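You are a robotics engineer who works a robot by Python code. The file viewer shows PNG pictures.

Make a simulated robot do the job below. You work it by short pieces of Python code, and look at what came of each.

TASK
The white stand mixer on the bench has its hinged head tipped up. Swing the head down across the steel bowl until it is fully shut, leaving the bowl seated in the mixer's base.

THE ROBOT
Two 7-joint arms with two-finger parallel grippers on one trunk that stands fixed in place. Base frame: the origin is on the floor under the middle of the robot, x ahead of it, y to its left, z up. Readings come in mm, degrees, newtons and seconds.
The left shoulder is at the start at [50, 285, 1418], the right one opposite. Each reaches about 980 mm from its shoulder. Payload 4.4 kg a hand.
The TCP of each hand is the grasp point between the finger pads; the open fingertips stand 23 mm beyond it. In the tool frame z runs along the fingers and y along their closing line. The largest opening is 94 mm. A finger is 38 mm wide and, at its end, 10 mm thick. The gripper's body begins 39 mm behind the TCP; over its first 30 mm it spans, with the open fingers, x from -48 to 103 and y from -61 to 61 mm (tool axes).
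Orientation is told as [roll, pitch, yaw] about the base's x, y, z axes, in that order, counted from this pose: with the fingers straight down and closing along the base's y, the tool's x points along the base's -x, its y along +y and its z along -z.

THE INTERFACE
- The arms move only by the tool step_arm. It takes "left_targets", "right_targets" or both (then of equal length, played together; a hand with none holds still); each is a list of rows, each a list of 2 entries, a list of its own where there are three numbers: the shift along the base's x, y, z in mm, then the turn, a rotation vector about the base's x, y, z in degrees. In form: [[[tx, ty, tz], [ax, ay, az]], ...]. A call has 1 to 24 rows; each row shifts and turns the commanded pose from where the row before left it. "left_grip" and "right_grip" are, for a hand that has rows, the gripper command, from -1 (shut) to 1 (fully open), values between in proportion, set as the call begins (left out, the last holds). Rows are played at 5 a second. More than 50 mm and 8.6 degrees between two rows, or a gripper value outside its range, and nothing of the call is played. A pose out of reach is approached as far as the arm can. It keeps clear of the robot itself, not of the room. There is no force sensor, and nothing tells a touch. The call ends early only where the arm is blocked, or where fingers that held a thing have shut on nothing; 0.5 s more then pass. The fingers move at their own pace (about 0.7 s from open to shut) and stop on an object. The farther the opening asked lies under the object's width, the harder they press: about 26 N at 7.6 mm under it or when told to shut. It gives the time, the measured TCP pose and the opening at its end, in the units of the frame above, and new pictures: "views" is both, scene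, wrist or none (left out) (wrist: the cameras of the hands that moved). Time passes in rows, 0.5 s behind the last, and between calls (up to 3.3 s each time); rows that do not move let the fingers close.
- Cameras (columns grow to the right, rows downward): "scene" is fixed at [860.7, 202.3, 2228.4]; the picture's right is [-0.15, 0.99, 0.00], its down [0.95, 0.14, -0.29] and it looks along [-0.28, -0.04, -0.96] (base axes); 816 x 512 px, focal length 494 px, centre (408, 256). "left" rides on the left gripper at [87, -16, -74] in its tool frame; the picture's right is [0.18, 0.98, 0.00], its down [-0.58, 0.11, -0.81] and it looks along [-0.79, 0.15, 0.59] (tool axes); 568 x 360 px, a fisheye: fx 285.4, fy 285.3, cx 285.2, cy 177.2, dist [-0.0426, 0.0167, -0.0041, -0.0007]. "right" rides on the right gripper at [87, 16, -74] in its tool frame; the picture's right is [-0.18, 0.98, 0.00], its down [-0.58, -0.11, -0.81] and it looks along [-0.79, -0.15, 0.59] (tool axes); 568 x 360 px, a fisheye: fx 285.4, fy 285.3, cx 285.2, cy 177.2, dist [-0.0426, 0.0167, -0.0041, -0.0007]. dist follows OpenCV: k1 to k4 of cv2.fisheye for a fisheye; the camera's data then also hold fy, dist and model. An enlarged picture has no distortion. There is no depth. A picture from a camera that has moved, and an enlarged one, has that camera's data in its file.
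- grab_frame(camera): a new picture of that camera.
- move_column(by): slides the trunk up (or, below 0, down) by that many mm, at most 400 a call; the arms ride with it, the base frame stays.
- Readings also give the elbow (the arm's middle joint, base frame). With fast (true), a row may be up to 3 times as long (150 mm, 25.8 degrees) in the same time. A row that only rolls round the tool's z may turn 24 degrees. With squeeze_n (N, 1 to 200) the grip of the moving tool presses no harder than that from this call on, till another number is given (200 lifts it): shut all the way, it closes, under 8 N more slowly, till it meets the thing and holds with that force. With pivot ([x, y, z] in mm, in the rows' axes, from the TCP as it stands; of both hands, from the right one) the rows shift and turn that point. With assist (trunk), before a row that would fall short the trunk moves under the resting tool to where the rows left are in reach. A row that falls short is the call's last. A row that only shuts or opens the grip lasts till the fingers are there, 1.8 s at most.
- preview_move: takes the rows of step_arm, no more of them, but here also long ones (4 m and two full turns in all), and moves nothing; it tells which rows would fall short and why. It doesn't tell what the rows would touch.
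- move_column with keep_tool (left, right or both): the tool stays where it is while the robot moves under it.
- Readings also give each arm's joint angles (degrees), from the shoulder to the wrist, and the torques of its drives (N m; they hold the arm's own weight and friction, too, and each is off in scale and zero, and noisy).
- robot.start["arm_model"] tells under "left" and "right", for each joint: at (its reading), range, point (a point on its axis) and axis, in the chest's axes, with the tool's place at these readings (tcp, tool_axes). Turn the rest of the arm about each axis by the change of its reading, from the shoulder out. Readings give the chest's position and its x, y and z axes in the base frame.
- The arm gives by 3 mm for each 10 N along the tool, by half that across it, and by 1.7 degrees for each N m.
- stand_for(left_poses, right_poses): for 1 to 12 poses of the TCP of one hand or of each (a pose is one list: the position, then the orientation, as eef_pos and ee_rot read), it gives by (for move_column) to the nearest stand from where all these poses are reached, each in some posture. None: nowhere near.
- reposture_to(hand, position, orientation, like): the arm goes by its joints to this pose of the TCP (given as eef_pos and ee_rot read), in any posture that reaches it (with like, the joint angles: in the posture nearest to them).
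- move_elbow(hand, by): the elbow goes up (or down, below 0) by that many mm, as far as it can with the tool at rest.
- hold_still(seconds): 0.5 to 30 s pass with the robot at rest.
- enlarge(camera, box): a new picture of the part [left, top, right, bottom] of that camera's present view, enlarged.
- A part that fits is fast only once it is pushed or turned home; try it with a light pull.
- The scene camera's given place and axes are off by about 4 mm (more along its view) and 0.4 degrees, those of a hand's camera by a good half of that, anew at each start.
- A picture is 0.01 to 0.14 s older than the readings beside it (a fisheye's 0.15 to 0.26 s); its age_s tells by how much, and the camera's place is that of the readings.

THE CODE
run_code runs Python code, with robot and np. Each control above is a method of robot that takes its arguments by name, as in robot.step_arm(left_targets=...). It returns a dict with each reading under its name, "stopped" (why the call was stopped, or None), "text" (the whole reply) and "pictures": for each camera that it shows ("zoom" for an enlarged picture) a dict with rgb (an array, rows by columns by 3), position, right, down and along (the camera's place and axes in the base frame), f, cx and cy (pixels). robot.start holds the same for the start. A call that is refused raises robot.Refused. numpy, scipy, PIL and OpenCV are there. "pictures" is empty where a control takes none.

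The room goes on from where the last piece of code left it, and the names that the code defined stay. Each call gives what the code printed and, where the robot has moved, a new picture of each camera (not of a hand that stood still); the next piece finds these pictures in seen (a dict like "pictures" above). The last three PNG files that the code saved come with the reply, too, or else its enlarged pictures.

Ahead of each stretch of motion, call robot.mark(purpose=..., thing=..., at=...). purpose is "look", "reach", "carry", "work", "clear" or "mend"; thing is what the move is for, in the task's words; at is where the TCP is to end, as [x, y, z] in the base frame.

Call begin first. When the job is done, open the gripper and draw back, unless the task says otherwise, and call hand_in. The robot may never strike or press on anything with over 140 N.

Request:
begin()

```text
The code runs in /workdir/runs/start0.
t: 0.0
left_eef_pos: [346.9, 374.7, 1593.4]
left_ee_rot: [0.0, 0.0, 0.0]
left_gripper_width: 94.1
left_joint angles: [5.6, 125.8, 30.8, 117.6, -40.7, 99.8, -139.4]
left_joint torques: [9.31, 13.69, 4.26, -9.03, 0.15, -0.21, -0.12]
left_elbow: [43.1, 620.3, 1670.9]
right_eef_pos: [430.3, -27.5, 1666.1]
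right_ee_rot: [0.1, -0.1, 0.0]
right_gripper_width: 94.2
right_joint angles: [133.7, 18.1, -85.5, 88.4, 132.7, -106.7, 78.6]
right_joint torques: [19.25, 1.43, 6.56, -4.65, -0.1, 0.0, 0.07]
right_elbow: [341.0, -398.6, 1700.4]
trunk travel left (down, up): [-498.0, 66.0]
chest position: [0.1, 0.2, 1418.1]
chest axes: [[1.0, 0.0, 0.0], [0.0, 1.0, 0.0], [0.0, 0.0, 1.0]]
at 0 s; pictures: scene, right, left
```

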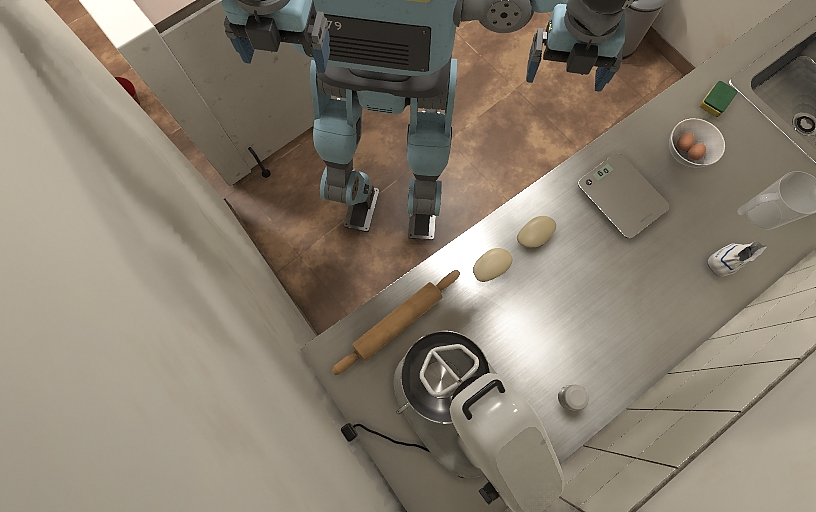

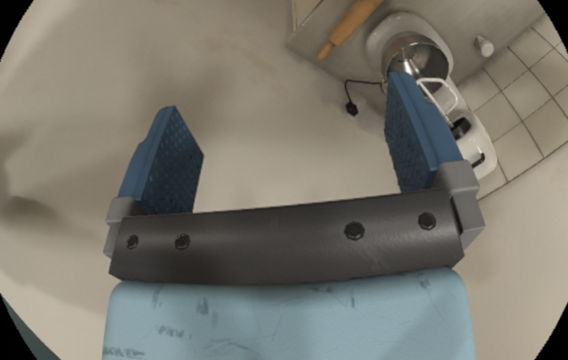

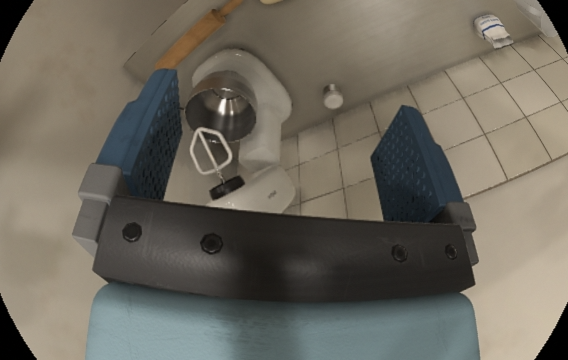

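```python
import cv2, json
from PIL import Image
print(robot.start.keys())
print(robot.start['arm_model'])
for k,p in robot.start['pictures'].items():
    print(k,{a:b for a,b in p.items() if a!='rgb'})
Z={}
Z['s']=robot.enlarge(camera='scene',box=[360,312,640,512])['pictures']['zoom']
Z['l']=robot.enlarge(camera='left',box=[150,40,330,220])['pictures']['zoom']
Z['r']=robot.enlarge(camera='right',box=[340,0,530,190])['pictures']['zoom']
for k,p in Z.items():
    print(k,p['rgb'].shape,{a:b for a,b in p.items() if a!='rgb'})
```

```text
dict_keys(['stopped', 'text', 't', 'left_eef_pos', 'left_ee_rot', 'left_gripper_width', 'left_joint angles', 'left_joint torques', 'left_elbow', 'right_eef_pos', 'right_ee_rot', 'right_gripper_width', 'right_joint angles', 'right_joint torques', 'right_elbow', 'trunk travel left (down, up)', 'chest position', 'chest axes', 'pictures', 'arm_model'])
{'left': {'at': [5.61, 125.82, 30.8, 117.64, -40.75, 99.79, -139.36], 'range': [[-66.0, 170.0], [-23.0, 147.0], [-147.0, 147.0], [2.0, 144.0], [-164.0, 164.0], [-115.0, 115.0], [-172.0, 172.0]], 'point': [[50.0, 209.4, 0.0], [50.0, 285.0, 0.0], [42.8, 387.2, 73.4], [42.3, 619.6, 254.6], [144.5, 549.0, 291.3], [347.9, 374.5, 337.6], [348.0, 374.5, 282.6]], 'axis': [[0.0, -1.0, 0.0], [0.9952, 0.0, 0.0977], [0.0572, -0.8109, -0.5824], [0.5777, 0.5027, -0.6431], [-0.7479, 0.6417, -0.1703], [0.6511, 0.759, 0.0001], [-0.0003, 0.0, 1.0]], 'slides': [False, False, False, False, False, False, False], 'tcp': [348.0, 374.5, 175.6], 'tool_axes': [[-1.0, -0.0003, -0.0003], [-0.0003, 1.0, 0.0], [0.0003, 0.0, -1.0]]}, 'right': {'at': [133.69, 18.1, -85.54, 88.44, 132.67, -106.69, 78.61], 'range': [[-66.0, 170.0], [-23.0, 147.0], [-147.0, 147.0], [2.0, 144.0], [-164.0, 164.0], [-115.0, 115.0], [-172.0, 172.0]],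 'point': [[50.0, -209.4, 0.0], [50.0, -285.0, 0.0], [136.6, -324.2, 82.7], [342.0, -396.6, 281.2], [379.9, -283.1, 331.0], [431.3, -27.7, 409.3], [431.3, -27.7, 354.3]], 'axis': [[0.0, -1.0, 0.0], [0.6908, 0.0, -0.723], [0.6872, -0.3107, 0.6566], [-0.7062, -0.0739, 0.7042], [0.1889, 0.9388, 0.2879], [0.9804, -0.1972, 0.0], [0.0001, 0.0007, -1.0]], 'slides': [False, False, False, False, False, False, False], 'tcp': [431.3, -27.6, 247.3], 'tool_axes': [[-1.0, -0.0003, -0.0001], [-0.0003, 1.0, 0.0007], [0.0001, 0.0007, -1.0]]}}
scene {'position': array([ 860.7,  202.3, 2228.4]), 'right': array([-0.1478,  0.989 ,  0.    ]), 'down': array([ 0.9476,  0.1416, -0.2862]), 'along': array([-0.2831, -0.0423, -0.9582]), 'f': 494.2, 'cx': 408.0, 'cy': 256.0, 'age_s': 0.045}
right {'position': array([ 343.4,  -11. , 1737.7]), 'right': array([1.84e-01, 9.83e-01, 6.00e-04]), 'down': array([ 0.581 , -0.1092,  0.8066]), 'along': array([ 0.7928, -0.1481, -0.5911]), 'f': 285.4, 'cx': 285.2, 'cy': 177.2, 'fy': 285.3, 'dist': array([-0.0426,  0.0167, -0.0041, -0.0007]), 'model': 'fisheye', 'age_s': 0.2}
left {'position': array([ 259.7,  357.6, 1668.5]), 'right': array([-0.1841,  0.983 , -0.0013]), 'down': array([0.5812, 0.1099, 0.8063]), 'along': array([ 0.7927,  0.1478, -0.5915]), 'f': 285.4, 'cx': 285.2, 'cy': 177.2, 'fy': 285.3, 'dist': array([-0.0426,  0.0167, -0.0041, -0.0007]), 'model': 'fisheye', 'age_s': 0.183}
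s (512, 816, 3) {'position': array([ 860.7,  202.3, 2228.4]), 'right': array([-0.1478,  0.989 ,  0.    ]), 'down': array([ 0.9476,  0.1416, -0.2862]), 'along': array([-0.2831, -0.0423, -0.9582]), 'f': 1265.1, 'cx': 172.5, 'cy': -143.4, 'age_s': 0.045}
l (568, 568, 3) {'position': array([ 259.7,  357.6, 1668.5]), 'right': array([-0.1841,  0.983 , -0.0013]), 'down': array([0.5812, 0.1099, 0.8063]), 'along': array([ 0.7927,  0.1478, -0.5915]), 'f': 758.2, 'cx': 435.9, 'cy': 442.3, 'age_s': 0.183}
r (568, 568, 3) {'position': array([ 343.4,  -11. , 1737.7]), 'right': array([1.84e-01, 9.83e-01, 6.00e-04]), 'down': array([ 0.581 , -0.1092,  0.8066]), 'along': array([ 0.7928, -0.1481, -0.5911]), 'f': 408.7, 'cx': -79.8, 'cy': 505.2, 'age_s': 0.2}
at 0 s; pictures: 002_zoom.png, 003_zoom.png, 004_zoom.png
```

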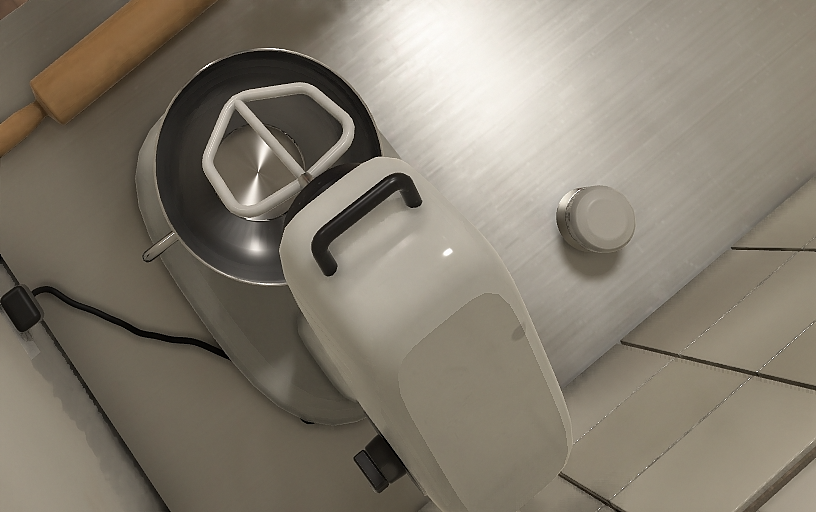

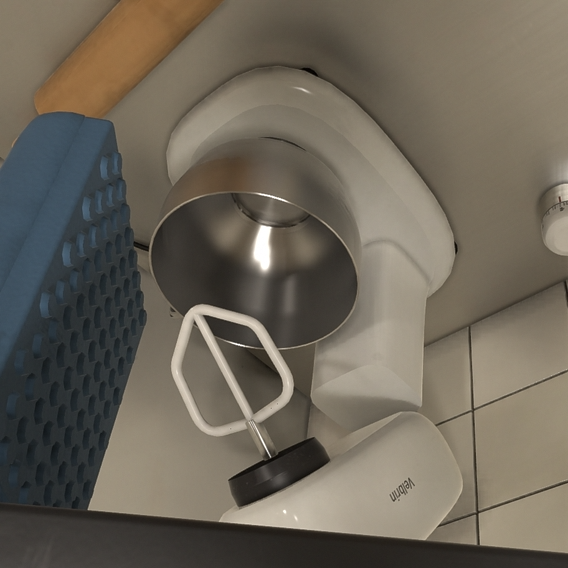

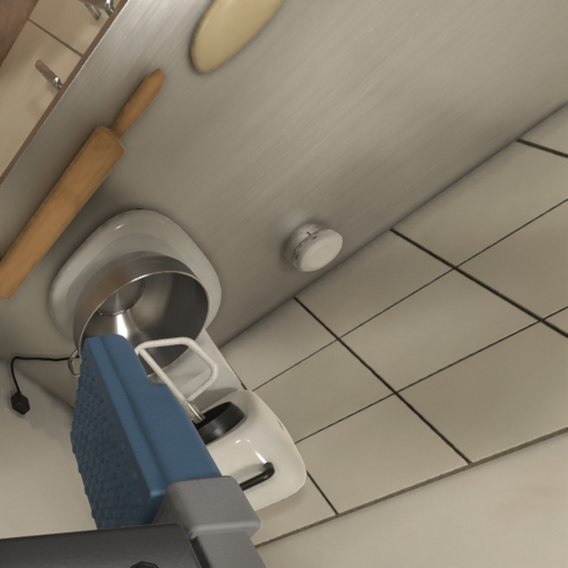

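```python
Z['s2']=robot.enlarge(camera='scene',box=[410,340,570,440])['pictures']['zoom']
Z['l2']=robot.enlarge(camera='left',box=[195,115,310,230])['pictures']['zoom']
Z['r2']=robot.enlarge(camera='right',box=[400,70,515,185])['pictures']['zoom']
for k in ['s2','l2','r2']:
    p=Z[k];print(k,p['rgb'].shape,{a:b for a,b in p.items() if a!='rgb'})
```

```text
s2 (512, 816, 3) {'position': array([ 860.7,  202.3, 2228.4]), 'right': array([-0.1478,  0.989 ,  0.    ]), 'down': array([ 0.9476,  0.1416, -0.2862]), 'along': array([-0.2831, -0.0423, -0.9582]), 'f': 2520.4, 'cx': -10.2, 'cy': -427.4, 'age_s': 0.045}
l2 (568, 568, 3) {'position': array([ 259.7,  357.6, 1668.5]), 'right': array([-0.1841,  0.983 , -0.0013]), 'down': array([0.5812, 0.1099, 0.8063]), 'along': array([ 0.7927,  0.1478, -0.5915]), 'f': 1333.1, 'cx': 447.7, 'cy': 307.7, 'age_s': 0.183}
r2 (568, 568, 3) {'position': array([ 343.4,  -11. , 1737.7]), 'right': array([1.84e-01, 9.83e-01, 6.00e-04]), 'down': array([ 0.581 , -0.1092,  0.8066]), 'along': array([ 0.7928, -0.1481, -0.5911]), 'f': 763.4, 'cx': -327.3, 'cy': 478.6, 'age_s': 0.2}
at 0 s; pictures: 005_zoom.png, 006_zoom.png, 007_zoom.png
```

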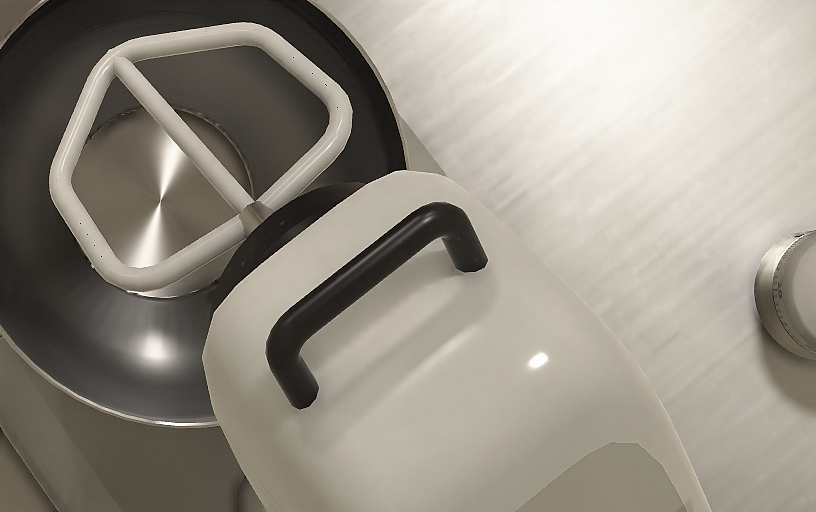

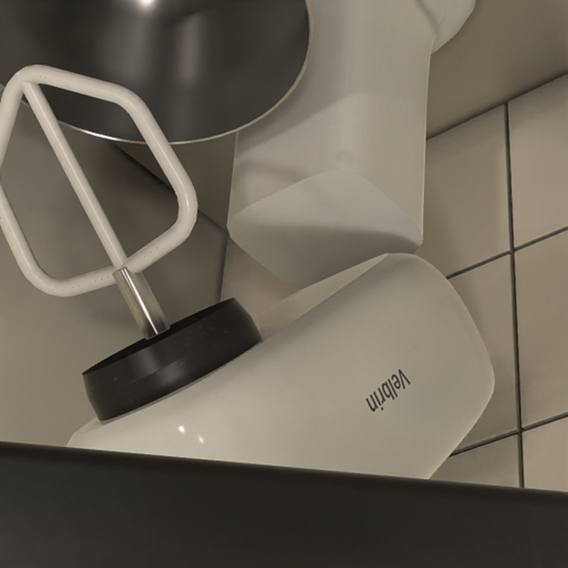

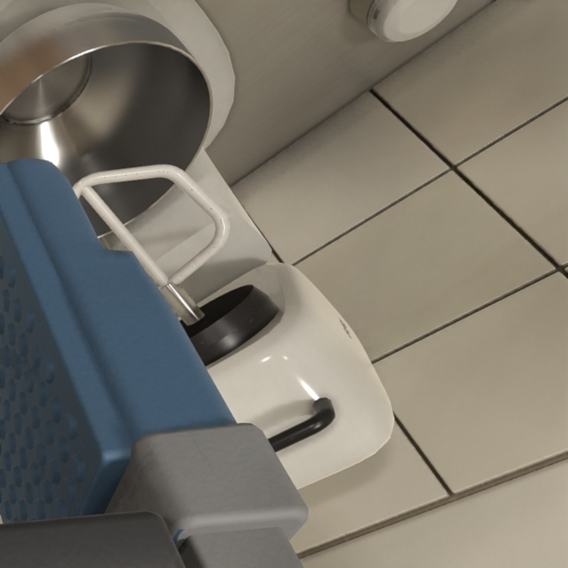

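```python
def ray(p,u,v):
    if p.get('model')=='fisheye':
        K=np.array([[p['f'],0,p['cx']],[0,p['fy'],p['cy']],[0,0,1.]])
        x,y=cv2.fisheye.undistortPoints(np.array([[[u,v]]],float),K,np.array(p['dist']))[0,0]
    else: x=(u-p['cx'])/p['f'];y=(v-p['cy'])/p['f']
    d=p['along']+x*p['right']+y*p['down'];return np.array(p['position'],float),d/np.linalg.norm(d)
def tri(obs):
    A=np.zeros((3,3));b=np.zeros(3);rs=[ray(Z[k] if isinstance(k,str) else k,u,v) for k,u,v in obs]
    for o,d in rs:
        M=np.eye(3)-np.outer(d,d);A+=M;b+=M@o
    X=np.linalg.solve(A,b)
    return X,[round(float(np.linalg.norm(np.cross(X-o,d))),1) for o,d in rs]
def onz(k,u,v,z):
    o,d=ray(Z[k] if isinstance(k,str) else k,u,v);return o+d*(z-o[2])/d[2]
def proj(p,X):
    p=Z[p] if isinstance(p,str) else p
    D=np.atleast_2d(X)-p['position'];c=np.stack([D@p['right'],D@p['down'],D@p['along']],1)
    if p.get('model')=='fisheye':
        K=np.array([[p['f'],0,p['cx']],[0,p['fy'],p['cy']],[0,0,1.]])
        return cv2.fisheye.projectPoints(c[None],np.zeros(3),np.zeros(3),K,np.array(p['dist']))[0][0]
    return np.stack([p['cx']+p['f']*c[:,0]/c[:,2],p['cy']+p['f']*c[:,1]/c[:,2]],1)
np.set_printoptions(precision=1,suppress=True)
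F={'beater tip':[('s2',117,57),('l2',28,78),('r2',82,186)],
'beater top':[('s2',252,212),('l2',123,270),('r2',167,287)],
'beater cornerL':[('s2',341,118),('l2',189,210),('r2',222,228)],
'beater lowL':[('s2',252,33),('l2',126,96),('r2',172,171)],
'beater cornerR':[('s2',127,280),('l2',52,288)],
'handle baseL':[('s2',473,262),('r2',322,403)],
'handle cornerL':[('s2',445,215),('r2',326,418)],
'timer':[('s',604,217),('r',320,250)],
'logo':[('l2',388,391),('r2',347,327)],
'neck rear corner':[('l2',420,250),('r2',274,256)],
'shaft hub':[('l2',158,333),('r2',194,318)],
}
P={}
for n,o in F.items():
    P[n],e=tri(o);print(n,P[n],e)
for k in ['scene','left','right']: Z[k+'0']=robot.start['pictures'][k]
```

```text
beater tip [ 748.5  240.4 1193.6] [2.9, 0.5, 3.1]
beater top [ 804.5  295.3 1261.5] [3.0, 0.6, 3.4]
beater cornerL [ 764.2  325.4 1250.2] [2.9, 0.8, 3.5]
beater lowL [ 732.1  291.8 1214.2] [3.8, 2.3, 4.9]
beater cornerR [ 837.7  253.8 1252.3] [3.4, 3.4]
handle baseL [ 816.6  356.5 1382.5] [2.7, 2.7]
handle cornerL [ 804.4  342.8 1404.6] [3.2, 3.2]
timer [780.8 615.7 955.8] [3.4, 3.4]
logo [ 848.9  435.3 1286.9] [0.8, 0.8]
neck rear corner [ 891.   457.4 1152.7] [2.6, 2.6]
shaft hub [ 818.8  315.  1285.4] [1.3, 1.3]
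at 0 s; pictures: none, as the robot has not moved
```

```python
Z['s3']=robot.enlarge(camera='scene',box=[430,412,590,512])['pictures']['zoom']
Z['l3']=robot.enlarge(camera='left',box=[232,135,302,205])['pictures']['zoom']
Z['s4']=robot.enlarge(camera='scene',box=[280,250,680,500])['pictures']['zoom']
for n,(u,v),z in [('baseR',(302,398),1382.5),('baseL',(473,262),1382.5),('cornerR',(282,343),1404.6),('cornerL',(445,215),1404.6)]:
    print(n,onz('s2',u,v,z))
for z in [900,920]:
    print(z,[onz('scene0',u,v,z) for u,v in [(302,347),(690,72),(585,446),(810,256),(342,414)]])
```

```text
baseR [ 867.9  304.1 1382.5]
baseL [ 818.1  354.1 1382.5]
cornerR [ 852.4  293.4 1404.6]
cornerL [ 806.2  340.  1404.6]
900 [array([759.6, -97.8, 900. ]), array([-262.7,  934.4,  900. ]), array([895.9, 657.9, 900. ]), array([ 301.5, 1259. ,  900. ]), array([910.8,  38.9, 900. ])]
920 [array([761.2, -93.3, 920. ]), array([-245.8,  923.3,  920. ]), array([895.3, 651. , 920. ]), array([ 310. , 1243.1,  920. ]), array([910.1,  41.4, 920. ])]
at 0 s; pictures: 008_zoom.png, 009_zoom.png, 010_zoom.png
```

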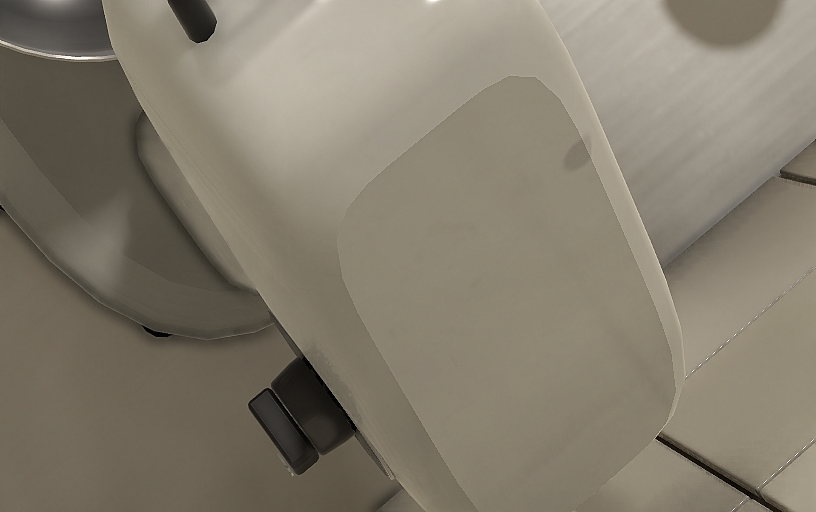

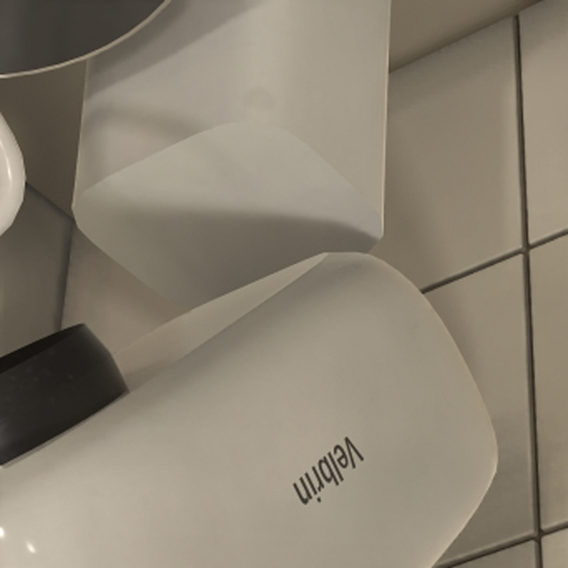

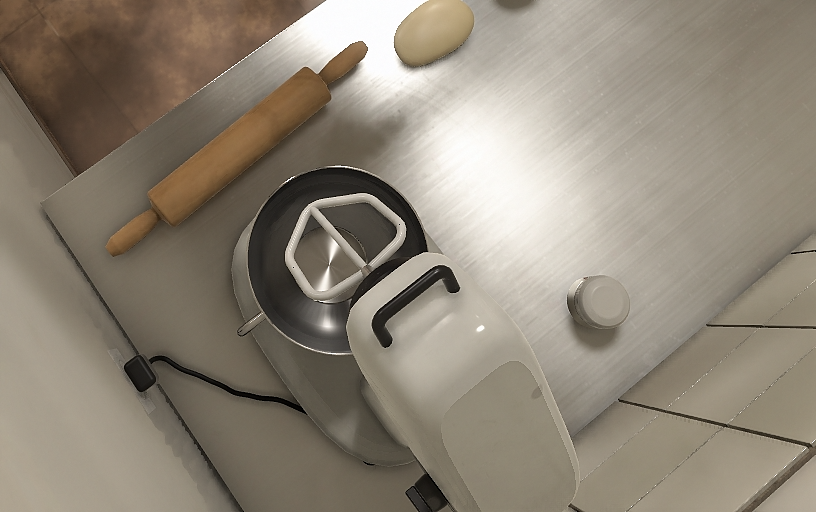

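```python
from scipy.optimize import least_squares
from scipy.spatial.transform import Rotation as R, Slerp
az=np.radians(44.85);U=np.array([np.cos(az),np.sin(az),0]);V=np.array([-np.sin(az),np.cos(az),0]);W=np.array([0,0,1.])
M=np.stack([U,V,W])
for n in P: print(n,M@P[n])
rim={'s':[(270,48),(156,165),(200,258),(262,284),(378,140),(340,77),(195,78)],
     'l':[(149,255),(240,192),(358,280),(275,349),(320,222),(180,206),(335,328)],
     'r2':[(125,42),(212,110),(190,62),(40,78),(195,165)]}
def res(x):
    return [np.linalg.norm(onz(k,u,v,x[2])[:2]-x[:2])-x[3] for k in rim for u,v in rim[k]]
r=least_squares(res,[790,280,1100,100]);print('rim',r.x,M@r.x[:3],np.array(r.fun))
for z in [1148,1153,1158]:
    print(z,[M@onz('l3',u,v,z) for u,v in [(74,203),(76,226),(228,124),(275,125),(383,222),(382,240),(368,252),(185,308)]])
def onv(k,u,v,vv):
    o,d=ray(Z[k] if isinstance(k,str) else k,u,v);return o+d*(vv-o@V)/(d@V)
for vv in [-310,-320]:
    print(vv,[M@onv('l3',u,v,vv) for u,v in [(325,253),(260,305),(200,345),(365,253)]])
def Rtool(pitch):
    p=np.radians(pitch);z=U*np.cos(p)-W*np.sin(p);x=V;y=np.cross(z,x);return np.stack([x,y,z],1)
R0=np.diag([-1.,1,-1])
def rpy(Rt): return R.from_matrix(Rt@R0.T).as_euler('xyz',degrees=True)
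def Rof(e): return R.from_euler('xyz',e,degrees=True).as_matrix()@R0
Hd=np.array([828.5,318,1404.6])
hinge=M.T@np.array([960,Hd@V,1158])
poses=[]
for a in [0,25,50]:
    Q=R.from_rotvec(-V*np.radians(a)).as_matrix()
    poses.append(list(hinge+Q@(Hd-hinge))+list(rpy(Rtool(59-a))))
print(np.array(poses))
print(robot.stand_for(left_poses=poses)['text'])
```

```text
beater tip [ 700.2 -357.5 1193.6]
beater top [ 778.6 -358.  1261.5]
beater cornerL [ 771.3 -308.2 1250.2]
beater lowL [ 724.8 -309.5 1214.2]
beater cornerR [ 772.9 -410.8 1252.3]
handle baseL [ 830.4 -323.2 1382.5]
handle cornerL [ 812.1 -324.3 1404.6]
timer [ 987.8 -114.2  955.8]
logo [ 908.8 -290.1 1286.9]
neck rear corner [ 954.3 -304.1 1152.7]
shaft hub [ 802.6 -354.2 1285.4]
rim [ 788.7  277.9 1101.6   99.6] [ 755.1 -359.2 1101.6] [-0.7  0.1  0.9  0.9 -4.1 -3.2 -1.9  1.8  1.7 -0.8 -2.6 -0.8  1.5 -4.6
  2.   4.3  1.2 -2.5  6.9]
1148 [array([ 875.3, -390.4, 1148. ]), array([ 886.2, -399.1, 1148. ]), array([ 873.2, -313.7, 1148. ]), array([ 883.3, -299.9, 1148. ]), array([ 951. , -299.3, 1148. ]), array([ 959.8, -305.9, 1148. ]), array([ 962.9, -314.8, 1148. ]), array([ 950.8, -397.7, 1148. ])]
1153 [array([ 871.1, -386. , 1153. ]), array([ 881.9, -394.6, 1153. ]), array([ 869., -310., 1153.]), array([ 879. , -296.3, 1153. ]), array([ 946. , -295.7, 1153. ]), array([ 954.8, -302.3, 1153. ]), array([ 957.8, -311.1, 1153. ]), array([ 945.8, -393.2, 1153. ])]
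1158 [array([ 866.9, -381.6, 1158. ]), array([ 877.6, -390.1, 1158. ]), array([ 864.8, -306.3, 1158. ]), array([ 874.7, -292.7, 1158. ]), array([ 941.1, -292.2, 1158. ]), array([ 949.7, -298.7, 1158. ]), array([ 952.7, -307.4, 1158. ]), array([ 940.9, -388.7, 1158. ])]
-310 [array([ 929., -310., 1173.]), array([ 892.9, -310. , 1220.1]), array([ 863.2, -310. , 1255.4]), array([ 954.3, -310. , 1156.3])]
-320 [array([ 942., -320., 1160.]), array([ 904.9, -320. , 1208.3]), array([ 874.4, -320. , 1244.5]), array([ 967.9, -320. , 1142.8])]
[[ 828.5  318.  1404.6   31.     0.   -45.1]
 [ 764.5  254.3 1318.8   56.     0.   -45.1]
 [ 732.1  222.1 1202.9   81.     0.   -45.1]]
by: 0.0
at 0 s; pictures: scene
```

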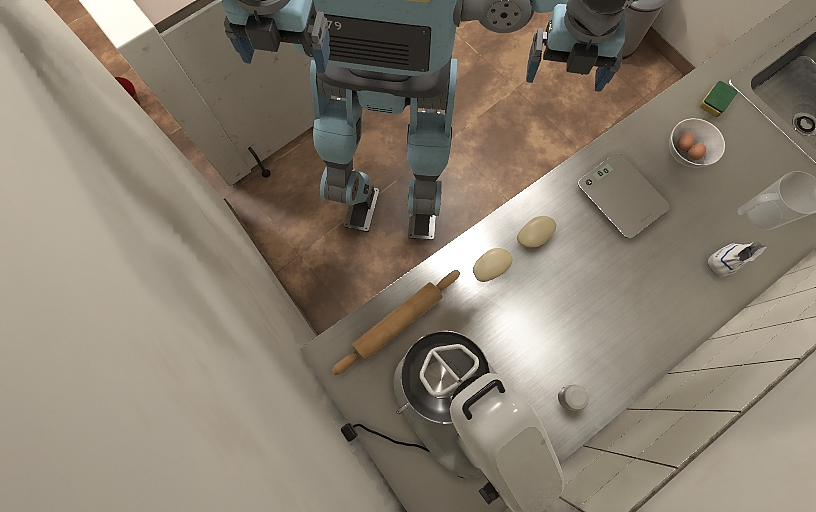

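```python
Hd=M.T@np.array([811.5,-358.5,1404.6]);hinge=M.T@np.array([961,-358.5,1147])
def rows_from(p0,Ra,poses):
    out=[]
    for p,Rb in poses:
        out.append([[float(t) for t in p-p0],[float(t) for t in R.from_matrix(Rb@Ra.T).as_rotvec(degrees=True)]]);p0,Ra=p,Rb
    return out
p0=np.array(robot.start['left_eef_pos']);Ra=Rof(robot.start['left_ee_rot'])
Rg=Rtool(60);pre=Hd-Rg[:,2]*75;g=Hd-Rg[:,2]*8
arc=[]
for a in np.linspace(0,51,7)[1:]:
    Q=R.from_rotvec(-V*np.radians(a)).as_matrix();arc.append((hinge+Q@(g-hinge),Q@Rg))
N=15
sl=Slerp([0,1],R.from_matrix([Ra,Rg]))
c1=pre-Rg[:,2]*70
app=[]
for i in range(1,N+1):
    t=i/N;s=0.5*t+0.5*(3*t*t-2*t**3)
    app.append(((1-s)**3*p0+3*(1-s)**2*s*(p0+(c1-p0)*0.45)+3*(1-s)*s*s*c1+s**3*pre,sl(s).as_matrix()))
rows=rows_from(p0,Ra,app+[(g,Rg)]+arc)
print([(round(np.linalg.norm(a)),round(np.linalg.norm(b),1)) for a,b in rows]);print(pre)
print(robot.preview_move(left_targets=rows)['text'])
```

```text
[(24, np.float64(2.1)), (32, np.float64(2.8)), (38, np.float64(3.3)), (43, np.float64(3.7)), (47, np.float64(4.0)), (48, np.float64(4.3)), (48, np.float64(4.4)), (45, np.float64(4.5)), (41, np.float64(4.4)), (35, np.float64(4.3)), (29, np.float64(4.0)), (22, np.float64(3.7)), (17, np.float64(3.3)), (12, np.float64(2.8)), (9, np.float64(2.1)), (67, np.float64(0.0)), (45, np.float64(8.5)), (45, np.float64(8.5)), (45, np.float64(8.5)), (45, np.float64(8.5)), (45, np.float64(8.5)), (45, np.float64(8.5))]
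[ 801.6  291.7 1469.6]
left hand would fall short: row 10, 11, 12, 13, 14, 15, 16, 17, 18, 19, 20, 21, 22 (row 10: joint 1, 2, 7 at its end (1 is at the shoulder); short by 26.0 mm and 3.0 degrees; another posture of the arm reaches the last pose; with assist the robot looks for a place from which the rows are in reach)
at 0 s; pictures: scene
```

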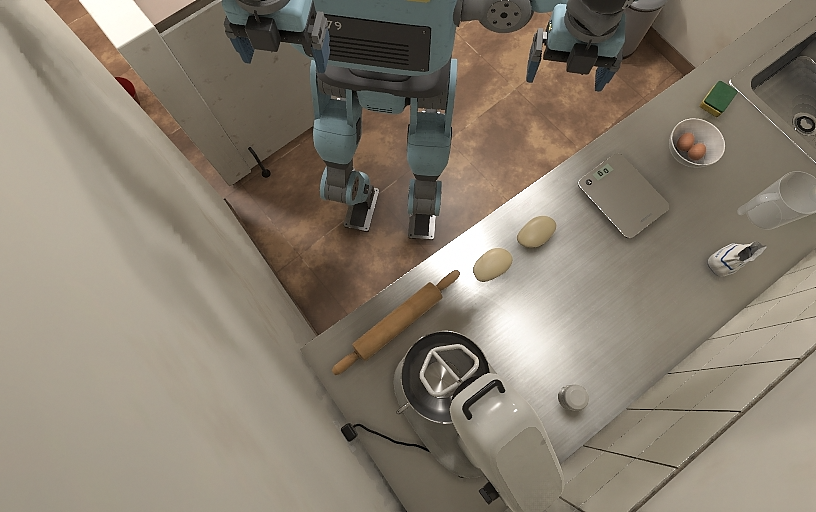

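```python
am=robot.start['arm_model']['left'];q0=np.array(am['at']);lim=np.array(am['range']);chest=np.array(robot.start['chest position'])
pts=np.array(am['point']);axs=np.array(am['axis']);axs/=np.linalg.norm(axs,axis=1)[:,None]
def fk(q,full=False):
    Rr=np.eye(3);t=np.zeros(3);J=[]
    for i in range(7):
        J.append(Rr@pts[i]+t+chest)
        Q=R.from_rotvec(axs[i]*np.radians(q[i]-q0[i])).as_matrix()
        t=t+Rr@(pts[i]-Q@pts[i]);Rr=Rr@Q
    o=(Rr@np.array(am['tcp'])+t+chest,Rr@np.array(am['tool_axes']).T)
    return o+(np.array(J),) if full else o
def ik(p,Rt,qs,w=0.02):
    def f(q):
        a,b=fk(q);return np.r_[a-p,R.from_matrix(b@Rt.T).as_rotvec(degrees=True)*5,w*(q-qs)]
    r=least_squares(f,np.clip(qs,lim[:,0]+3.1,lim[:,1]-3.1),bounds=(lim[:,0]+3,lim[:,1]-3));return r.x,np.linalg.norm(r.fun[:6])
rng=np.random.default_rng(0)
Fl=np.diag([-1.,-1,1])
for name,Fx in [('cam left',np.eye(3)),('cam wall',Fl)]:
    print(name);S=[]
    for i in range(25):
        qs=q0 if i==0 else rng.uniform(lim[:,0],lim[:,1])
        q,e=ik(pre,Rg@Fx,qs)
        if e>1: continue
        qq=q;mm=np.min(np.minimum(q-lim[:,0],lim[:,1]-q));ee=0
        for p,Rt in [(g,Rg)]+arc:
            qq,e=ik(p,Rt@Fx,qq);ee=max(ee,e);mm=min(mm,np.min(np.minimum(qq-lim[:,0],lim[:,1]-qq)))
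        S.append((np.linalg.norm(q-q0),q,qq,mm,ee,fk(q,1)[2][3],fk(qq,1)[2][3]))
    for s in sorted(S,key=lambda s:s[0])[:12]: print(round(s[0]),s[1],s[2],round(s[3]),round(s[4],1),s[5],s[6])
sl2=Slerp([0,1],R.from_matrix([Ra,Rg@Fl]))
print(robot.preview_move(left_targets=rows_from(p0,Ra,[(pre,Rg@Fl),(g,Rg@Fl)]+[(p,Rt@Fl) for p,Rt in arc]))['text'])
```

```text
cam left
302 [  86.6   20.2  -50.6   62.5   34.9 -112.   -25.3] [  64.3   24.5  -81.5   87.6  -12.7 -106.1    6.3] 3 0.0 [ 449.8  415.4 1407.4] [ 403.4  441.1 1251.6]
302 [  86.7   20.2  -50.6   62.5   34.9 -112.   -25.3] [  64.3   24.5  -81.5   87.6  -12.7 -106.1    6.3] 3 0.0 [ 449.8  415.4 1407.4] [ 403.4  441.2 1251.7]
307 [  91.5   23.2  -61.7   62.5   45.7 -108.3  -20.7] [  71.7   24.9  -91.9   87.5   -3.6 -107.1   13.6] 7 0.0 [ 442.7  434.4 1438.1] [ 419.8  443.6 1295.2]
345 [ 78.8 -20.   28.1  62.5 123.  103.3 110.4] [ 26.5 -12.7 -12.3  87.6 107.2  67.1 146.5] 3 0.0 [ 443.9  150.4 1358.5] [ 250.1  188.6 1061. ]
345 [ 78.9 -20.   28.2  62.5 123.  103.3 110.4] [ 26.5 -12.7 -12.3  87.6 107.2  67.1 146.5] 3 0.0 [ 443.9  150.4 1358.5] [ 250.1  188.6 1061. ]
353 [  86.7   20.2  -50.7   62.5 -145.   112.   154.7] [  78.5   26.4  -87.2   86.1 -161.   101.4  169. ] 3 150.0 [ 449.8  415.6 1407.5] [ 427.6  454.3 1342.5]
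395 [ 129.7   14.6 -144.    62.5  -65.9   70.   166. ] [  78.5   26.4  -87.2   86.1 -161.   101.4  169. ] 3 171.2 [ 375.4  380.  1667.1] [ 427.6  454.3 1342.5]
395 [ 129.7   14.7 -144.    62.5  -65.9   70.   166.1] [  78.5   26.4  -87.2   86.1 -161.   101.4  169. ] 3 171.2 [ 375.4  380.  1667.1] [ 427.6  454.3 1342.5]
cam wall
227 [  86.7   20.2  -50.7   62.5 -145.   112.   -25.3] [  89.2   20.7 -117.1   87.6 -161.   104.7   31.6] 3 0.0 [ 449.7  415.7 1407.5] [ 449.2  416.8 1403.5]
248 [ 78.8 -20.   28.1  62.5 123.  103.3 -69.6] [ 26.5 -12.7 -12.3  87.6 107.2  67.1 -33.5] 3 0.0 [ 443.9  150.4 1358.4] [ 250.1  188.6 1061. ]
248 [ 78.8 -20.   28.2  62.5 123.  103.3 -69.6] [ 26.5 -12.7 -12.3  87.6 107.2  67.1 -33.5] 3 0.0 [ 443.9  150.4 1358.5] [ 250.1  188.6 1061. ]
248 [ 78.9 -20.   28.2  62.5 123.  103.3 -69.6] [ 26.5 -12.7 -12.3  87.6 107.2  67.1 -33.5] 3 0.0 [ 443.9  150.4 1358.5] [ 250.1  188.6 1061. ]
249 [ 111.3   25.9 -101.6   62.5 -101.7   91.5  -11.6] [  95.6   16.9 -127.    87.6 -151.9  101.7   38.6] 12 0.0 [ 411.6  451.  1554.6] [ 455.9  391.8 1445.9]
252 [ 113.8   25.3 -106.7   62.5  -97.7   89.   -11.2] [  98.4   14.7 -131.5   87.6 -147.7   99.9   41.8] 15 0.0 [ 407.2  447.5 1569.6] [ 457.8  377.3 1464.7]
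258 [ 117.7   24.  -114.8   62.5  -91.4   85.1  -10.9] [ 102.5   10.7 -138.6   87.6 -141.1   96.4   46.7] 8 0.0 [ 400.3  439.3 1592.7] [ 458.7  350.  1493.2]
405 [  86.6   20.2  -50.6   62.5   34.9 -112.   154.7] [ 46.7  18.  -55.6  87.6 -35.1 -98.5 169. ] 3 0.0 [ 449.8  415.4 1407.4] [ 352.5  399.  1148.9]
406 [  86.7   20.2  -50.6   62.5   34.9 -112.   154.7] [ 46.7  18.  -55.6  87.6 -35.1 -98.5 169. ] 3 0.0 [ 449.8  415.5 1407.5] [ 352.5  399.  1148.9]
421 [  99.7   25.9  -78.6   62.5   60.2 -101.7  164.5] [ 46.7  18.  -55.6  87.6 -35.1 -98.5 169. ] 3 0.0 [ 430.4  450.9 1486.8] [ 352.5  399.  1148.9]
433 [ 111.4   25.9 -101.8   62.5   78.5  -91.3  168.4] [ 46.7  18.  -55.6  87.6 -35.1 -98.5 169. ] 3 0.0 [ 411.5  450.7 1555.4] [ 352.5  399.  1148.9]
437 [ 115.8   24.7 -110.7   62.5   85.3  -87.1  169. ] [ 46.7  18.  -55.6  87.6 -35.1 -98.5 169. ] 3 0.0 [ 403.9  443.7 1581. ] [ 352.5  399.  1148.9]
left hand would fall short: row 1, 2, 3, 4, 5, 6, 7, 8 (row 1: joint 1, 2 at its end (1 is at the shoulder); short by 50.0 mm and 15.0 degrees; another posture of the arm reaches the last pose; with assist the robot looks for a place from which the rows are in reach)
at 0 s; pictures: scene
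```

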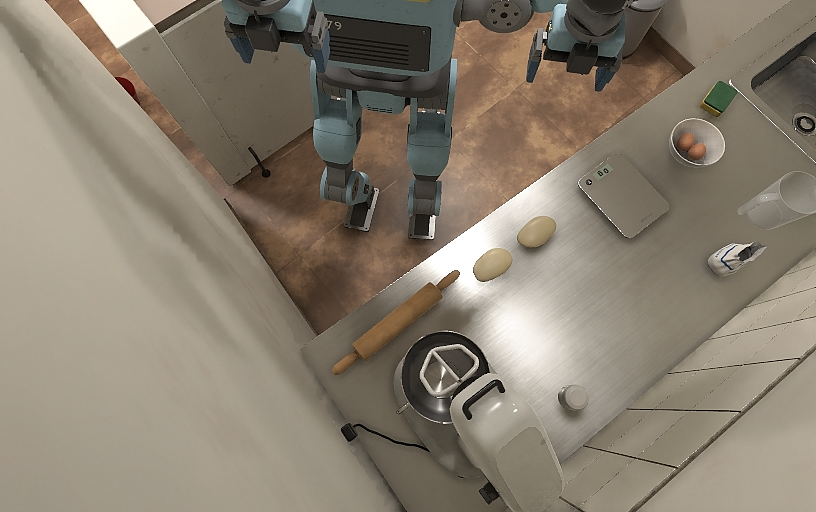

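```python
pre0=Hd-Rg[:,2]*150
print(pre0)
for name,Fx,qs in [('A',np.eye(3),[100,26,-79,62,60,-102,-16]),('A2',np.eye(3),[112,26,-100,62,78,-91,-12]),('B',Fl,[111,26,-102,62,-102,91,-12]),('B2',Fl,[100,26,-79,62,-120,102,-16])]:
    q,e=ik(pre0,Rg@Fx,np.array(qs,float));print(name,q,round(e,2))
    L=0;A=0;pp,RR=fk(q0)
    for t in np.linspace(0,1,11)[1:]:
        p,Rt,J=fk(q0+(q-q0)*t,1);L+=np.linalg.norm(p-pp);A+=np.degrees(R.from_matrix(Rt@RR.T).magnitude());pp,RR=p,Rt
        d=(pre0-p0)/np.linalg.norm(pre0-p0)
        print('  ',p,round(np.linalg.norm(np.cross(p-p0,d))),Rt[:,2],J[3])
    print('  len',L,'turn',A)
```

```text
[ 775.   265.3 1534.5]
A [ 104.5   24.   -77.2   63.2   62.3 -107.6  -14.7] 0.0
   [ 386.1  396.7 1627.1] 49 [ 0.3 -0.5 -0.8] [  18.1  660.9 1604.2]
   [ 430.3  447.4 1677.6] 129 [ 0.5 -0.8 -0.3] [  18.7  689.2 1530.4]
   [ 481.9  527.6 1712.2] 223 [ 0.6 -0.7  0.2] [  44.6  703.5 1460.6]
   [ 548.9  610.  1706.5] 307 [ 0.8 -0.4  0.5] [  92.5  703.3 1403.5]
   [ 634.3  656.2 1661.2] 357 [ 0.9 -0.   0.5] [ 156.7  688.7 1366.1]
   [ 725.3  641.1 1597.9] 355 [1.  0.2 0.3] [ 228.9  660.2 1352.8]
   [ 797.8  567.2 1541.7] 298 [ 1.   0.2 -0.1] [ 300.2  619.  1364.9]
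   [ 831.2  460.8 1509.2] 205 [ 0.9  0.2 -0.5] [ 361.9  566.9 1400.5]
   [ 820.7  353.7 1506.4] 100 [ 0.6  0.2 -0.7] [ 406.3  505.7 1454.7]
   [ 775.   265.3 1534.5] 0 [ 0.4  0.4 -0.9] [ 428.4  437.9 1520.3]
  len 1011.1986101805537 turn 338.1600741865913
A2 [115.8  24.3 -99.2  63.2  80.2 -97.4 -11.1] 0.0
   [ 382.2  400.3 1621.9] 46 [ 0.2 -0.6 -0.8] [  14.8  661.2 1603.2]
   [ 427.2  451.2 1664.5] 122 [ 0.4 -0.8 -0.3] [  14.9  689.5 1528.3]
   [ 485.3  525.7 1689.9] 211 [ 0.6 -0.8  0.2] [  42.9  703.7 1458.9]
   [ 563.1  594.  1676.7] 285 [ 0.7 -0.5  0.5] [  94.5  703.2 1404.9]
   [ 658.3  618.9 1629.3] 321 [ 0.9 -0.2  0.5] [ 162.2  688.1 1374.2]
   [ 751.7  582.7 1570. ] 303 [ 1.  -0.   0.2] [ 236.2  659.3 1370.9]
   [ 817.2  498.9 1520.4] 237 [ 1.   0.  -0.2] [ 306.   618.1 1395.5]
   [ 839.8  401.1 1493.7] 152 [ 0.9  0.  -0.5] [ 361.7  566.4 1444.3]
   [ 821.9  319.8 1496.8] 72 [ 0.6  0.1 -0.8] [ 395.7  506.2 1510.5]
   [ 775.   265.3 1534.5] 0 [ 0.4  0.4 -0.9] [ 403.6  439.9 1585.2]
  len 944.9641491363205 turn 341.1741039056914
B [116.1  24.3 -99.9  63.3 -99.2  97.  -11.1] 0.0
   [ 364.7  465.9 1591.8] 93 [ 0.1 -0.2 -1. ] [  14.7  661.2 1603.1]
   [ 387.2  540.5 1561. ] 174 [ 0.2 -0.3 -0.9] [  14.8  689.5 1528.2]
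   [ 425.3  585.2 1511.3] 237 [ 0.2 -0.4 -0.9] [  42.9  703.7 1458.8]
   [ 480.9  592.7 1458.3] 274 [ 0.2 -0.5 -0.9] [  94.6  703.1 1404.9]
   [ 547.7  564.4 1416.4] 281 [ 0.2 -0.5 -0.8] [ 162.5  688.1 1374.4]
   [ 615.4  508.6 1394.4] 258 [ 0.1 -0.5 -0.9] [ 236.6  659.2 1371.4]
   [ 674.9  438.8 1394.9] 213 [ 0.1 -0.4 -0.9] [ 306.2  618.  1396.4]
   [ 721.6  369.  1417.5] 153 [ 0.1 -0.2 -1. ] [ 361.7  566.3 1445.7]
   [ 755.3  309.8 1462.8] 84 [ 0.2  0.1 -1. ] [ 395.3  506.1 1512.3]
   [ 775.   265.3 1534.5] 0 [ 0.4  0.4 -0.9] [ 402.7  439.8 1587.2]
  len 851.9704621689264 turn 169.0937335433389
B2 [ 104.5   24.   -77.2   63.3 -117.7  107.6  -14.7] 0.0
   [ 365.2  465.8 1596.6] 93 [ 0.1 -0.1 -1. ] [  18.1  660.9 1604.2]
   [ 385.8  544.1 1571.9] 175 [ 0.2 -0.2 -1. ] [  18.7  689.2 1530.5]
   [ 419.8  597.1 1527.4] 242 [ 0.3 -0.3 -0.9] [  44.5  703.5 1460.7]
   [ 470.5  617.2 1476.5] 287 [ 0.3 -0.4 -0.9] [  92.5  703.3 1403.6]
   [ 534.5  602.7 1433.1] 303 [ 0.2 -0.4 -0.9] [ 156.6  688.7 1366.1]
   [ 603.5  558.1 1407.8] 288 [ 0.2 -0.4 -0.9] [ 228.8  660.2 1352.8]
   [ 667.9  492.4 1405.6] 244 [ 0.2 -0.3 -0.9] [ 300.1  619.1 1364.9]
   [ 720.4  416.1 1427. ] 178 [ 0.2 -0.1 -1. ] [ 361.7  567.  1400.5]
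   [ 756.8  338.5 1470.5] 95 [ 0.2  0.1 -1. ] [ 406.2  505.9 1454.6]
   [ 775.   265.3 1534.5] 0 [ 0.4  0.4 -0.9] [ 428.3  438.1 1520.2]
  len 875.9016005119678 turn 160.3524149396244
at 0 s; pictures: none, as the robot has not moved
```

```python
Rg=Rtool(60)@Fl
robot.mark(purpose='reach',thing='handle of the mixer head',at=[float(x) for x in pre0])
try:
    r=robot.reposture_to(hand='left',position=[float(x) for x in pre0],orientation=[float(x) for x in rpy(Rg)],like=[116,24,-100,63,-99,97,-11])
    print(r['text'])
except robot.Refused as e: print('refused',e)
```

```text
refused it found no way there; nothing moved
at 0 s; pictures: scene
```

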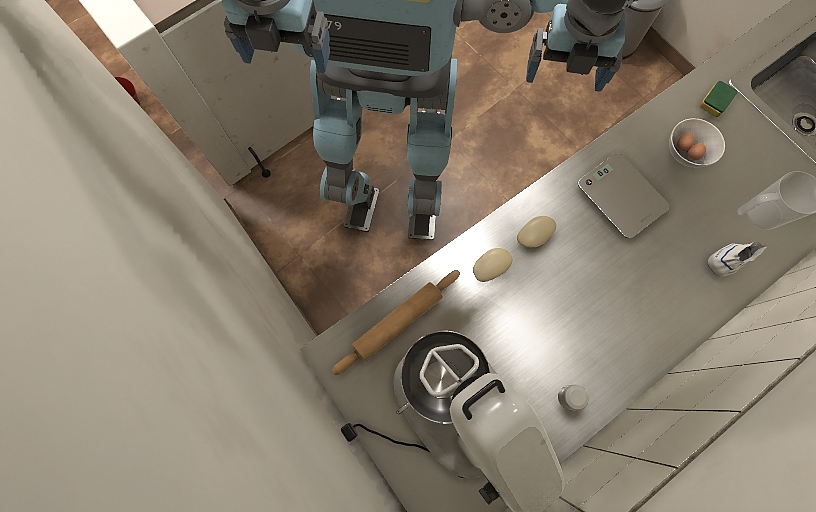

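```python
from scipy.optimize import minimize
def rot(a,th):
    K=np.array([[0,-a[2],a[1]],[a[2],0,-a[0]],[-a[1],a[0],0]]);th=np.radians(th)[:,None,None]
    return np.eye(3)+np.sin(th)*K+(1-np.cos(th))*(K@K)
def fkv(Qs):
    n=len(Qs);Rr=np.tile(np.eye(3),(n,1,1));t=np.zeros((n,3))
    for i in range(7):
        Q=rot(axs[i],Qs[:,i]-q0[i]);t=t+np.einsum('nij,nj->ni',Rr,pts[i]-Q@pts[i]);Rr=Rr@Q
    return Rr@np.array(am['tcp'])+t+chest,Rr@np.array(am['tool_axes']).T
def ang(A,B): return np.degrees(np.arccos(np.clip((np.einsum('...ij,...ij->...',A,B)-1)/2,-1,1)))
ts=np.linspace(0,1,21)[:,None]
def stats(q,Rt):
    p,Rr=fkv(q0+(q-q0)*ts);d=p[-1]-p[0];s=np.clip((p-p[0])@d/(d@d),0,1)
    dev=np.linalg.norm(p-p[0]-s[:,None]*d,axis=1).max();sink=min(p[0,2],p[-1,2])-p[:,2].min()
    L=np.linalg.norm(np.diff(p,axis=0),axis=1).sum();A=ang(Rr[1:],Rr[:-1]).sum()
    return dev,sink,L,A,np.linalg.norm(p[-1]-pre),ang(Rr[-1],Rt),np.linalg.norm(p-Hd,axis=1).min(),p[-1],p[:,2].min()
cands={}
for name,Rt,qs in [('B',Rtool(60)@Fl,[116,50,-100,90,-99,97,-11]),('A',Rtool(60),[116,50,-100,90,80,-97,-11])]:
    def cost(q):
        dev,sink,L,A,L2,A2,cl,pe,zm=stats(q,Rt)
        return L+L2+2*(A+A2)+0.5*max(0,dev-175)**2+0.5*max(0,sink-35)**2+0.5*max(0,170-cl)**2+0.1*max(0,1440-zm)**2
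    b=[(80,160),(0,65),(-135,-40),(30,135),(-150,150),(30,108) if name=='B' else (-108,-30),(-160,160)]
    for k in range(3):
        r=minimize(cost,np.array(qs,float)+rng.normal(0,10,7)*(k>0),bounds=b,method='L-BFGS-B')
        print(name,round(r.fun),r.x,[np.round(x) for x in stats(r.x,Rt)],rpy(fk(r.x)[1]));cands[name,k]=r.x
```

```text
B 960 [ 80.   65.  -40.  116.  -86.6  96.5 -67.6] [np.float64(139.0), np.float64(16.0), np.float64(366.0), np.float64(72.0), np.float64(305.0), np.float64(73.0), np.float64(341.0), array([ 511.,  371., 1518.]), np.float64(1502.0)] [-33.8   2.2  62. ]
B 960 [ 80.   65.  -40.  116.  -86.6  96.5 -67.7] [np.float64(139.0), np.float64(16.0), np.float64(366.0), np.float64(72.0), np.float64(305.0), np.float64(73.0), np.float64(341.0), array([ 511.,  371., 1518.]), np.float64(1502.0)] [-33.8   2.2  62. ]
B 960 [ 80.   65.  -40.  116.  -86.6  96.5 -67.7] [np.float64(139.0), np.float64(16.0), np.float64(366.0), np.float64(72.0), np.float64(305.0), np.float64(73.0), np.float64(341.0), array([ 511.,  371., 1518.]), np.float64(1502.0)] [-33.8   2.2  62. ]
A 1164 [ 117.7   65.  -113.2  123.5   -8.9  -57.7  -61.8] [np.float64(73.0), np.float64(0.0), np.float64(341.0), np.float64(195.0), np.float64(189.0), np.float64(122.0), np.float64(232.0), array([ 624.,  338., 1513.]), np.float64(1513.0)] [136.6  70.6 -45.7]
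A 1164 [ 117.7   65.  -113.2  123.5   -8.9  -57.7  -61.8] [np.float64(73.0), np.float64(0.0), np.float64(341.0), np.float64(195.0), np.float64(189.0), np.float64(122.0), np.float64(232.0), array([ 624.,  338., 1513.]), np.float64(1513.0)] [136.6  70.6 -45.7]
A 1164 [ 117.7   65.  -113.2  123.5   -8.9  -57.7  -61.8] [np.float64(73.0), np.float64(0.0), np.float64(341.0), np.float64(195.0), np.float64(189.0), np.float64(122.0), np.float64(232.0), array([ 624.,  338., 1514.]), np.float64(1514.0)] [136.5  70.6 -45.7]
at 0 s; pictures: none, as the robot has not moved
```

```python
Rt=Rg
b=[(100,160),(0,56),(-135,-65),(30,135),(-150,150),(30,105),(-160,160)]
r=minimize(cost,np.array([110,50,-80,110,-90,97,-50.]),bounds=b,method='L-BFGS-B');qw=r.x
pw,Rw=fk(qw);Rw=R.from_matrix(Rw).as_matrix();print(round(r.fun),qw,[np.round(x) for x in stats(qw,Rg)],rpy(Rw))
g=Hd-Rg[:,2]*8;pre=Hd-Rg[:,2]*75
def arcposes(g,Rg,angs,h):
    o=[]
    for a in angs:
        Q=R.from_rotvec(-V*np.radians(a)).as_matrix();o.append((h+Q@(g-h),Q@Rg))
    return o
sl=Slerp([0,1],R.from_matrix([Rw,Rg]));q=qw
for p,Rt_ in [(pw+(pre-pw)*t,sl(t).as_matrix()) for t in np.linspace(0,1,7)[1:]]+arcposes(g,Rg,np.linspace(0,51,6),hinge):
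    q,e=ik(p,Rt_,q);print(p,q,round(e,1),fk(q,1)[2][3])
```

```text
1023 [100.   56.  -67.  109.  -90.5  96.2 -44.3] [np.float64(176.0), np.float64(35.0), np.float64(491.0), np.float64(92.0), np.float64(240.0), np.float64(54.0), np.float64(283.0), array([ 567.,  311., 1513.]), np.float64(1478.0)] [-26.6   4.2  81.5]
[ 605.8  308.1 1505.8] [100.3  52.  -69.8 104.1 -96.5  97.  -38.2] 0.0 [ 318.1  604.5 1473.6]
[ 644.9  304.8 1498.6] [ 100.5   47.7  -72.6   98.3 -101.8   97.9  -32.5] 0.0 [ 340.9  582.9 1478.2]
[ 684.1  301.5 1491.3] [ 100.8   43.1  -75.1   91.5 -106.5   98.8  -27.2] 0.0 [ 363.5  558.  1483. ]
[ 723.3  298.3 1484.1] [ 101.    38.1  -77.6   83.5 -110.6   99.6  -22.3] 0.0 [ 385.6  529.  1487.7]
[ 762.4  295.  1476.8] [ 101.2   32.6  -79.8   74.1 -114.1  100.2  -18.1] 0.0 [ 407.2  494.6 1492.2]
[ 801.6  291.7 1469.6] [ 101.3   26.2  -81.8   62.5 -117.1  100.3  -14.7] 0.0 [ 427.8  452.6 1496.5]
[ 825.3  315.3 1411.5] [  97.2   26.9  -83.2   59.9 -118.9   94.6  -16. ] 0.0 [ 430.4  457.3 1468.7]
[ 793.8  284.  1380.2] [  95.4   29.6  -86.8   74.  -127.5   95.    -4.8] 0.0 [ 423.4  475.3 1454.6]
[ 766.8  257.1 1341.4] [  93.4   30.   -91.4   83.3 -137.3   96.7    4.8] 0.0 [ 423.3  477.9 1439.5]
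[ 745.   235.4 1296.6] [  90.9   28.7  -97.    88.7 -147.7   99.4   13.1] 0.0 [ 428.   469.6 1421.4]
[ 729.2  219.7 1246.9] [  87.8   26.2 -103.3   90.1 -158.1  102.8   20.2] 0.0 [ 435.3  452.8 1399. ]
[ 719.9  210.5 1194.2] [  89.2   20.7 -117.1   87.6 -161.   104.7   31.6] 0.0 [ 449.2  416.8 1403.5]
at 0 s; pictures: none, as the robot has not moved
```

```python
robot.mark(purpose='reach',thing='handle of the mixer head',at=[float(x) for x in pre])
def cur(r): return np.array(r['left_eef_pos'],float),Rof(r['left_ee_rot'])
try:
    r=robot.reposture_to(hand='left',position=[float(x) for x in pw],orientation=[float(x) for x in rpy(Rw)],like=[float(x) for x in qw])
    print(r['text'])
    pc,Rc=cur(r);sl=Slerp([0,1],R.from_matrix([Rc,Rg]));c1=pre-Rg[:,2]*45;N=10;app=[]
    for i in range(1,N+1):
        t=i/N;s=0.5*t+0.5*(3*t*t-2*t**3)
        app.append(((1-s)**3*pc+3*(1-s)**2*s*(pc+(c1-pc)*0.45)+3*(1-s)*s*s*c1+s**3*pre,sl(s).as_matrix()))
    pv=robot.preview_move(left_targets=rows_from(pc,Rc,app+[(g,Rg)]+arcposes(g,Rg,np.linspace(0,52,9)[1:],hinge)));print(pv['text'])
except robot.Refused as e: print('refused',e)
```

```text
refused it found no way there; nothing moved
at 0 s; pictures: scene
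```

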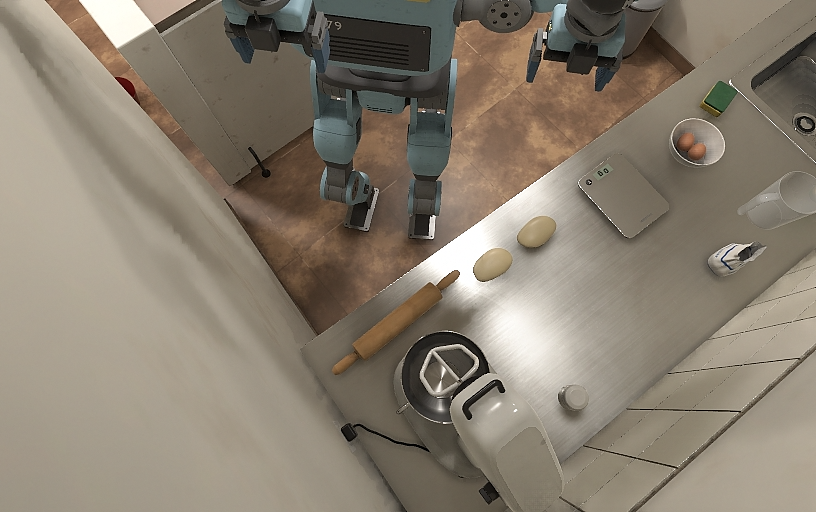

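```python
W2=[]
for q2m,q1m,dv,sk in [(62,85,150,10),(68,75,120,5),(74,60,100,0),(80,50,80,0)]:
    def cost2(q):
        dev,sink,L,A,L2,A2,cl,pe,zm=stats(q,Rg)
        return L+L2+2*(A+A2)+0.5*max(0,dev-dv)**2+0.5*max(0,sink-sk)**2+0.1*max(0,1490-zm)**2
    b=[(q1m,160),(0,q2m),(-135,0),(30,135),(-150,150),(30,105),(-160,160)]
    r=minimize(cost2,np.array([90,60,-40,115,-87,97,-68.]),bounds=b,method='L-BFGS-B');qw=r.x;W2.append(qw)
    pw,Rw=fk(qw);print(round(r.fun),qw,[np.round(x).tolist() for x in stats(qw,Rg)],rpy(Rw))
    sl=Slerp([0,1],R.from_matrix([Rw,Rg]));q=qw
    for t in np.linspace(0,1,9)[1:]: q,e=ik(pw+(pre-pw)*t,sl(t).as_matrix(),q)
    print('   ->',q,e)
```

```text
1016 [ 85.   62.  -22.3 115.  -70.7 105.  -65. ] [114.0, 11.0, 279.0, 70.0, 429.0, 83.0, 478.0, [415.0, 374.0, 1637.0], 1583.0] [-42.5   7.   51.8]
   -> [  91.7   23.3  -62.2   62.5 -133.9  108.1  -20.5] 0.0023717893280661663
952 [ 75.   68.  -34.  120.2 -76.4 100.3 -73.1] [120.0, 7.0, 309.0, 61.0, 353.0, 83.0, 386.0, [459.0, 370.0, 1504.0], 1497.0] [-28.5   4.1  52.1]
   -> [  92.2   23.5  -63.1   62.5 -133.1  107.8  -20.1] 0.0021743829491364295
939 [ 60.   74.    0.  120.2 -67.4  93.1 -75.6] [60.0, 1.0, 157.0, 76.0, 457.0, 86.0, 498.0, [388.0, 424.0, 1612.0], 1592.0] [-52.3   5.2  50.5]
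   -> [  88.8   21.7  -55.8   62.5 -140.   110.4  -23. ] 0.0027487188924969967
885 [ 50.   80.   -3.3 127.  -74.9  88.3 -75.1] [60.0, 1.0, 166.0, 73.0, 415.0, 79.0, 449.0, [409.0, 411.0, 1535.0], 1534.0] [-43.6   1.   56.8]
   -> [  88.2   21.3  -54.4   62.5 -141.3  110.8  -23.6] 0.0026335711794056096
at 0 s; pictures: none, as the robot has not moved
```

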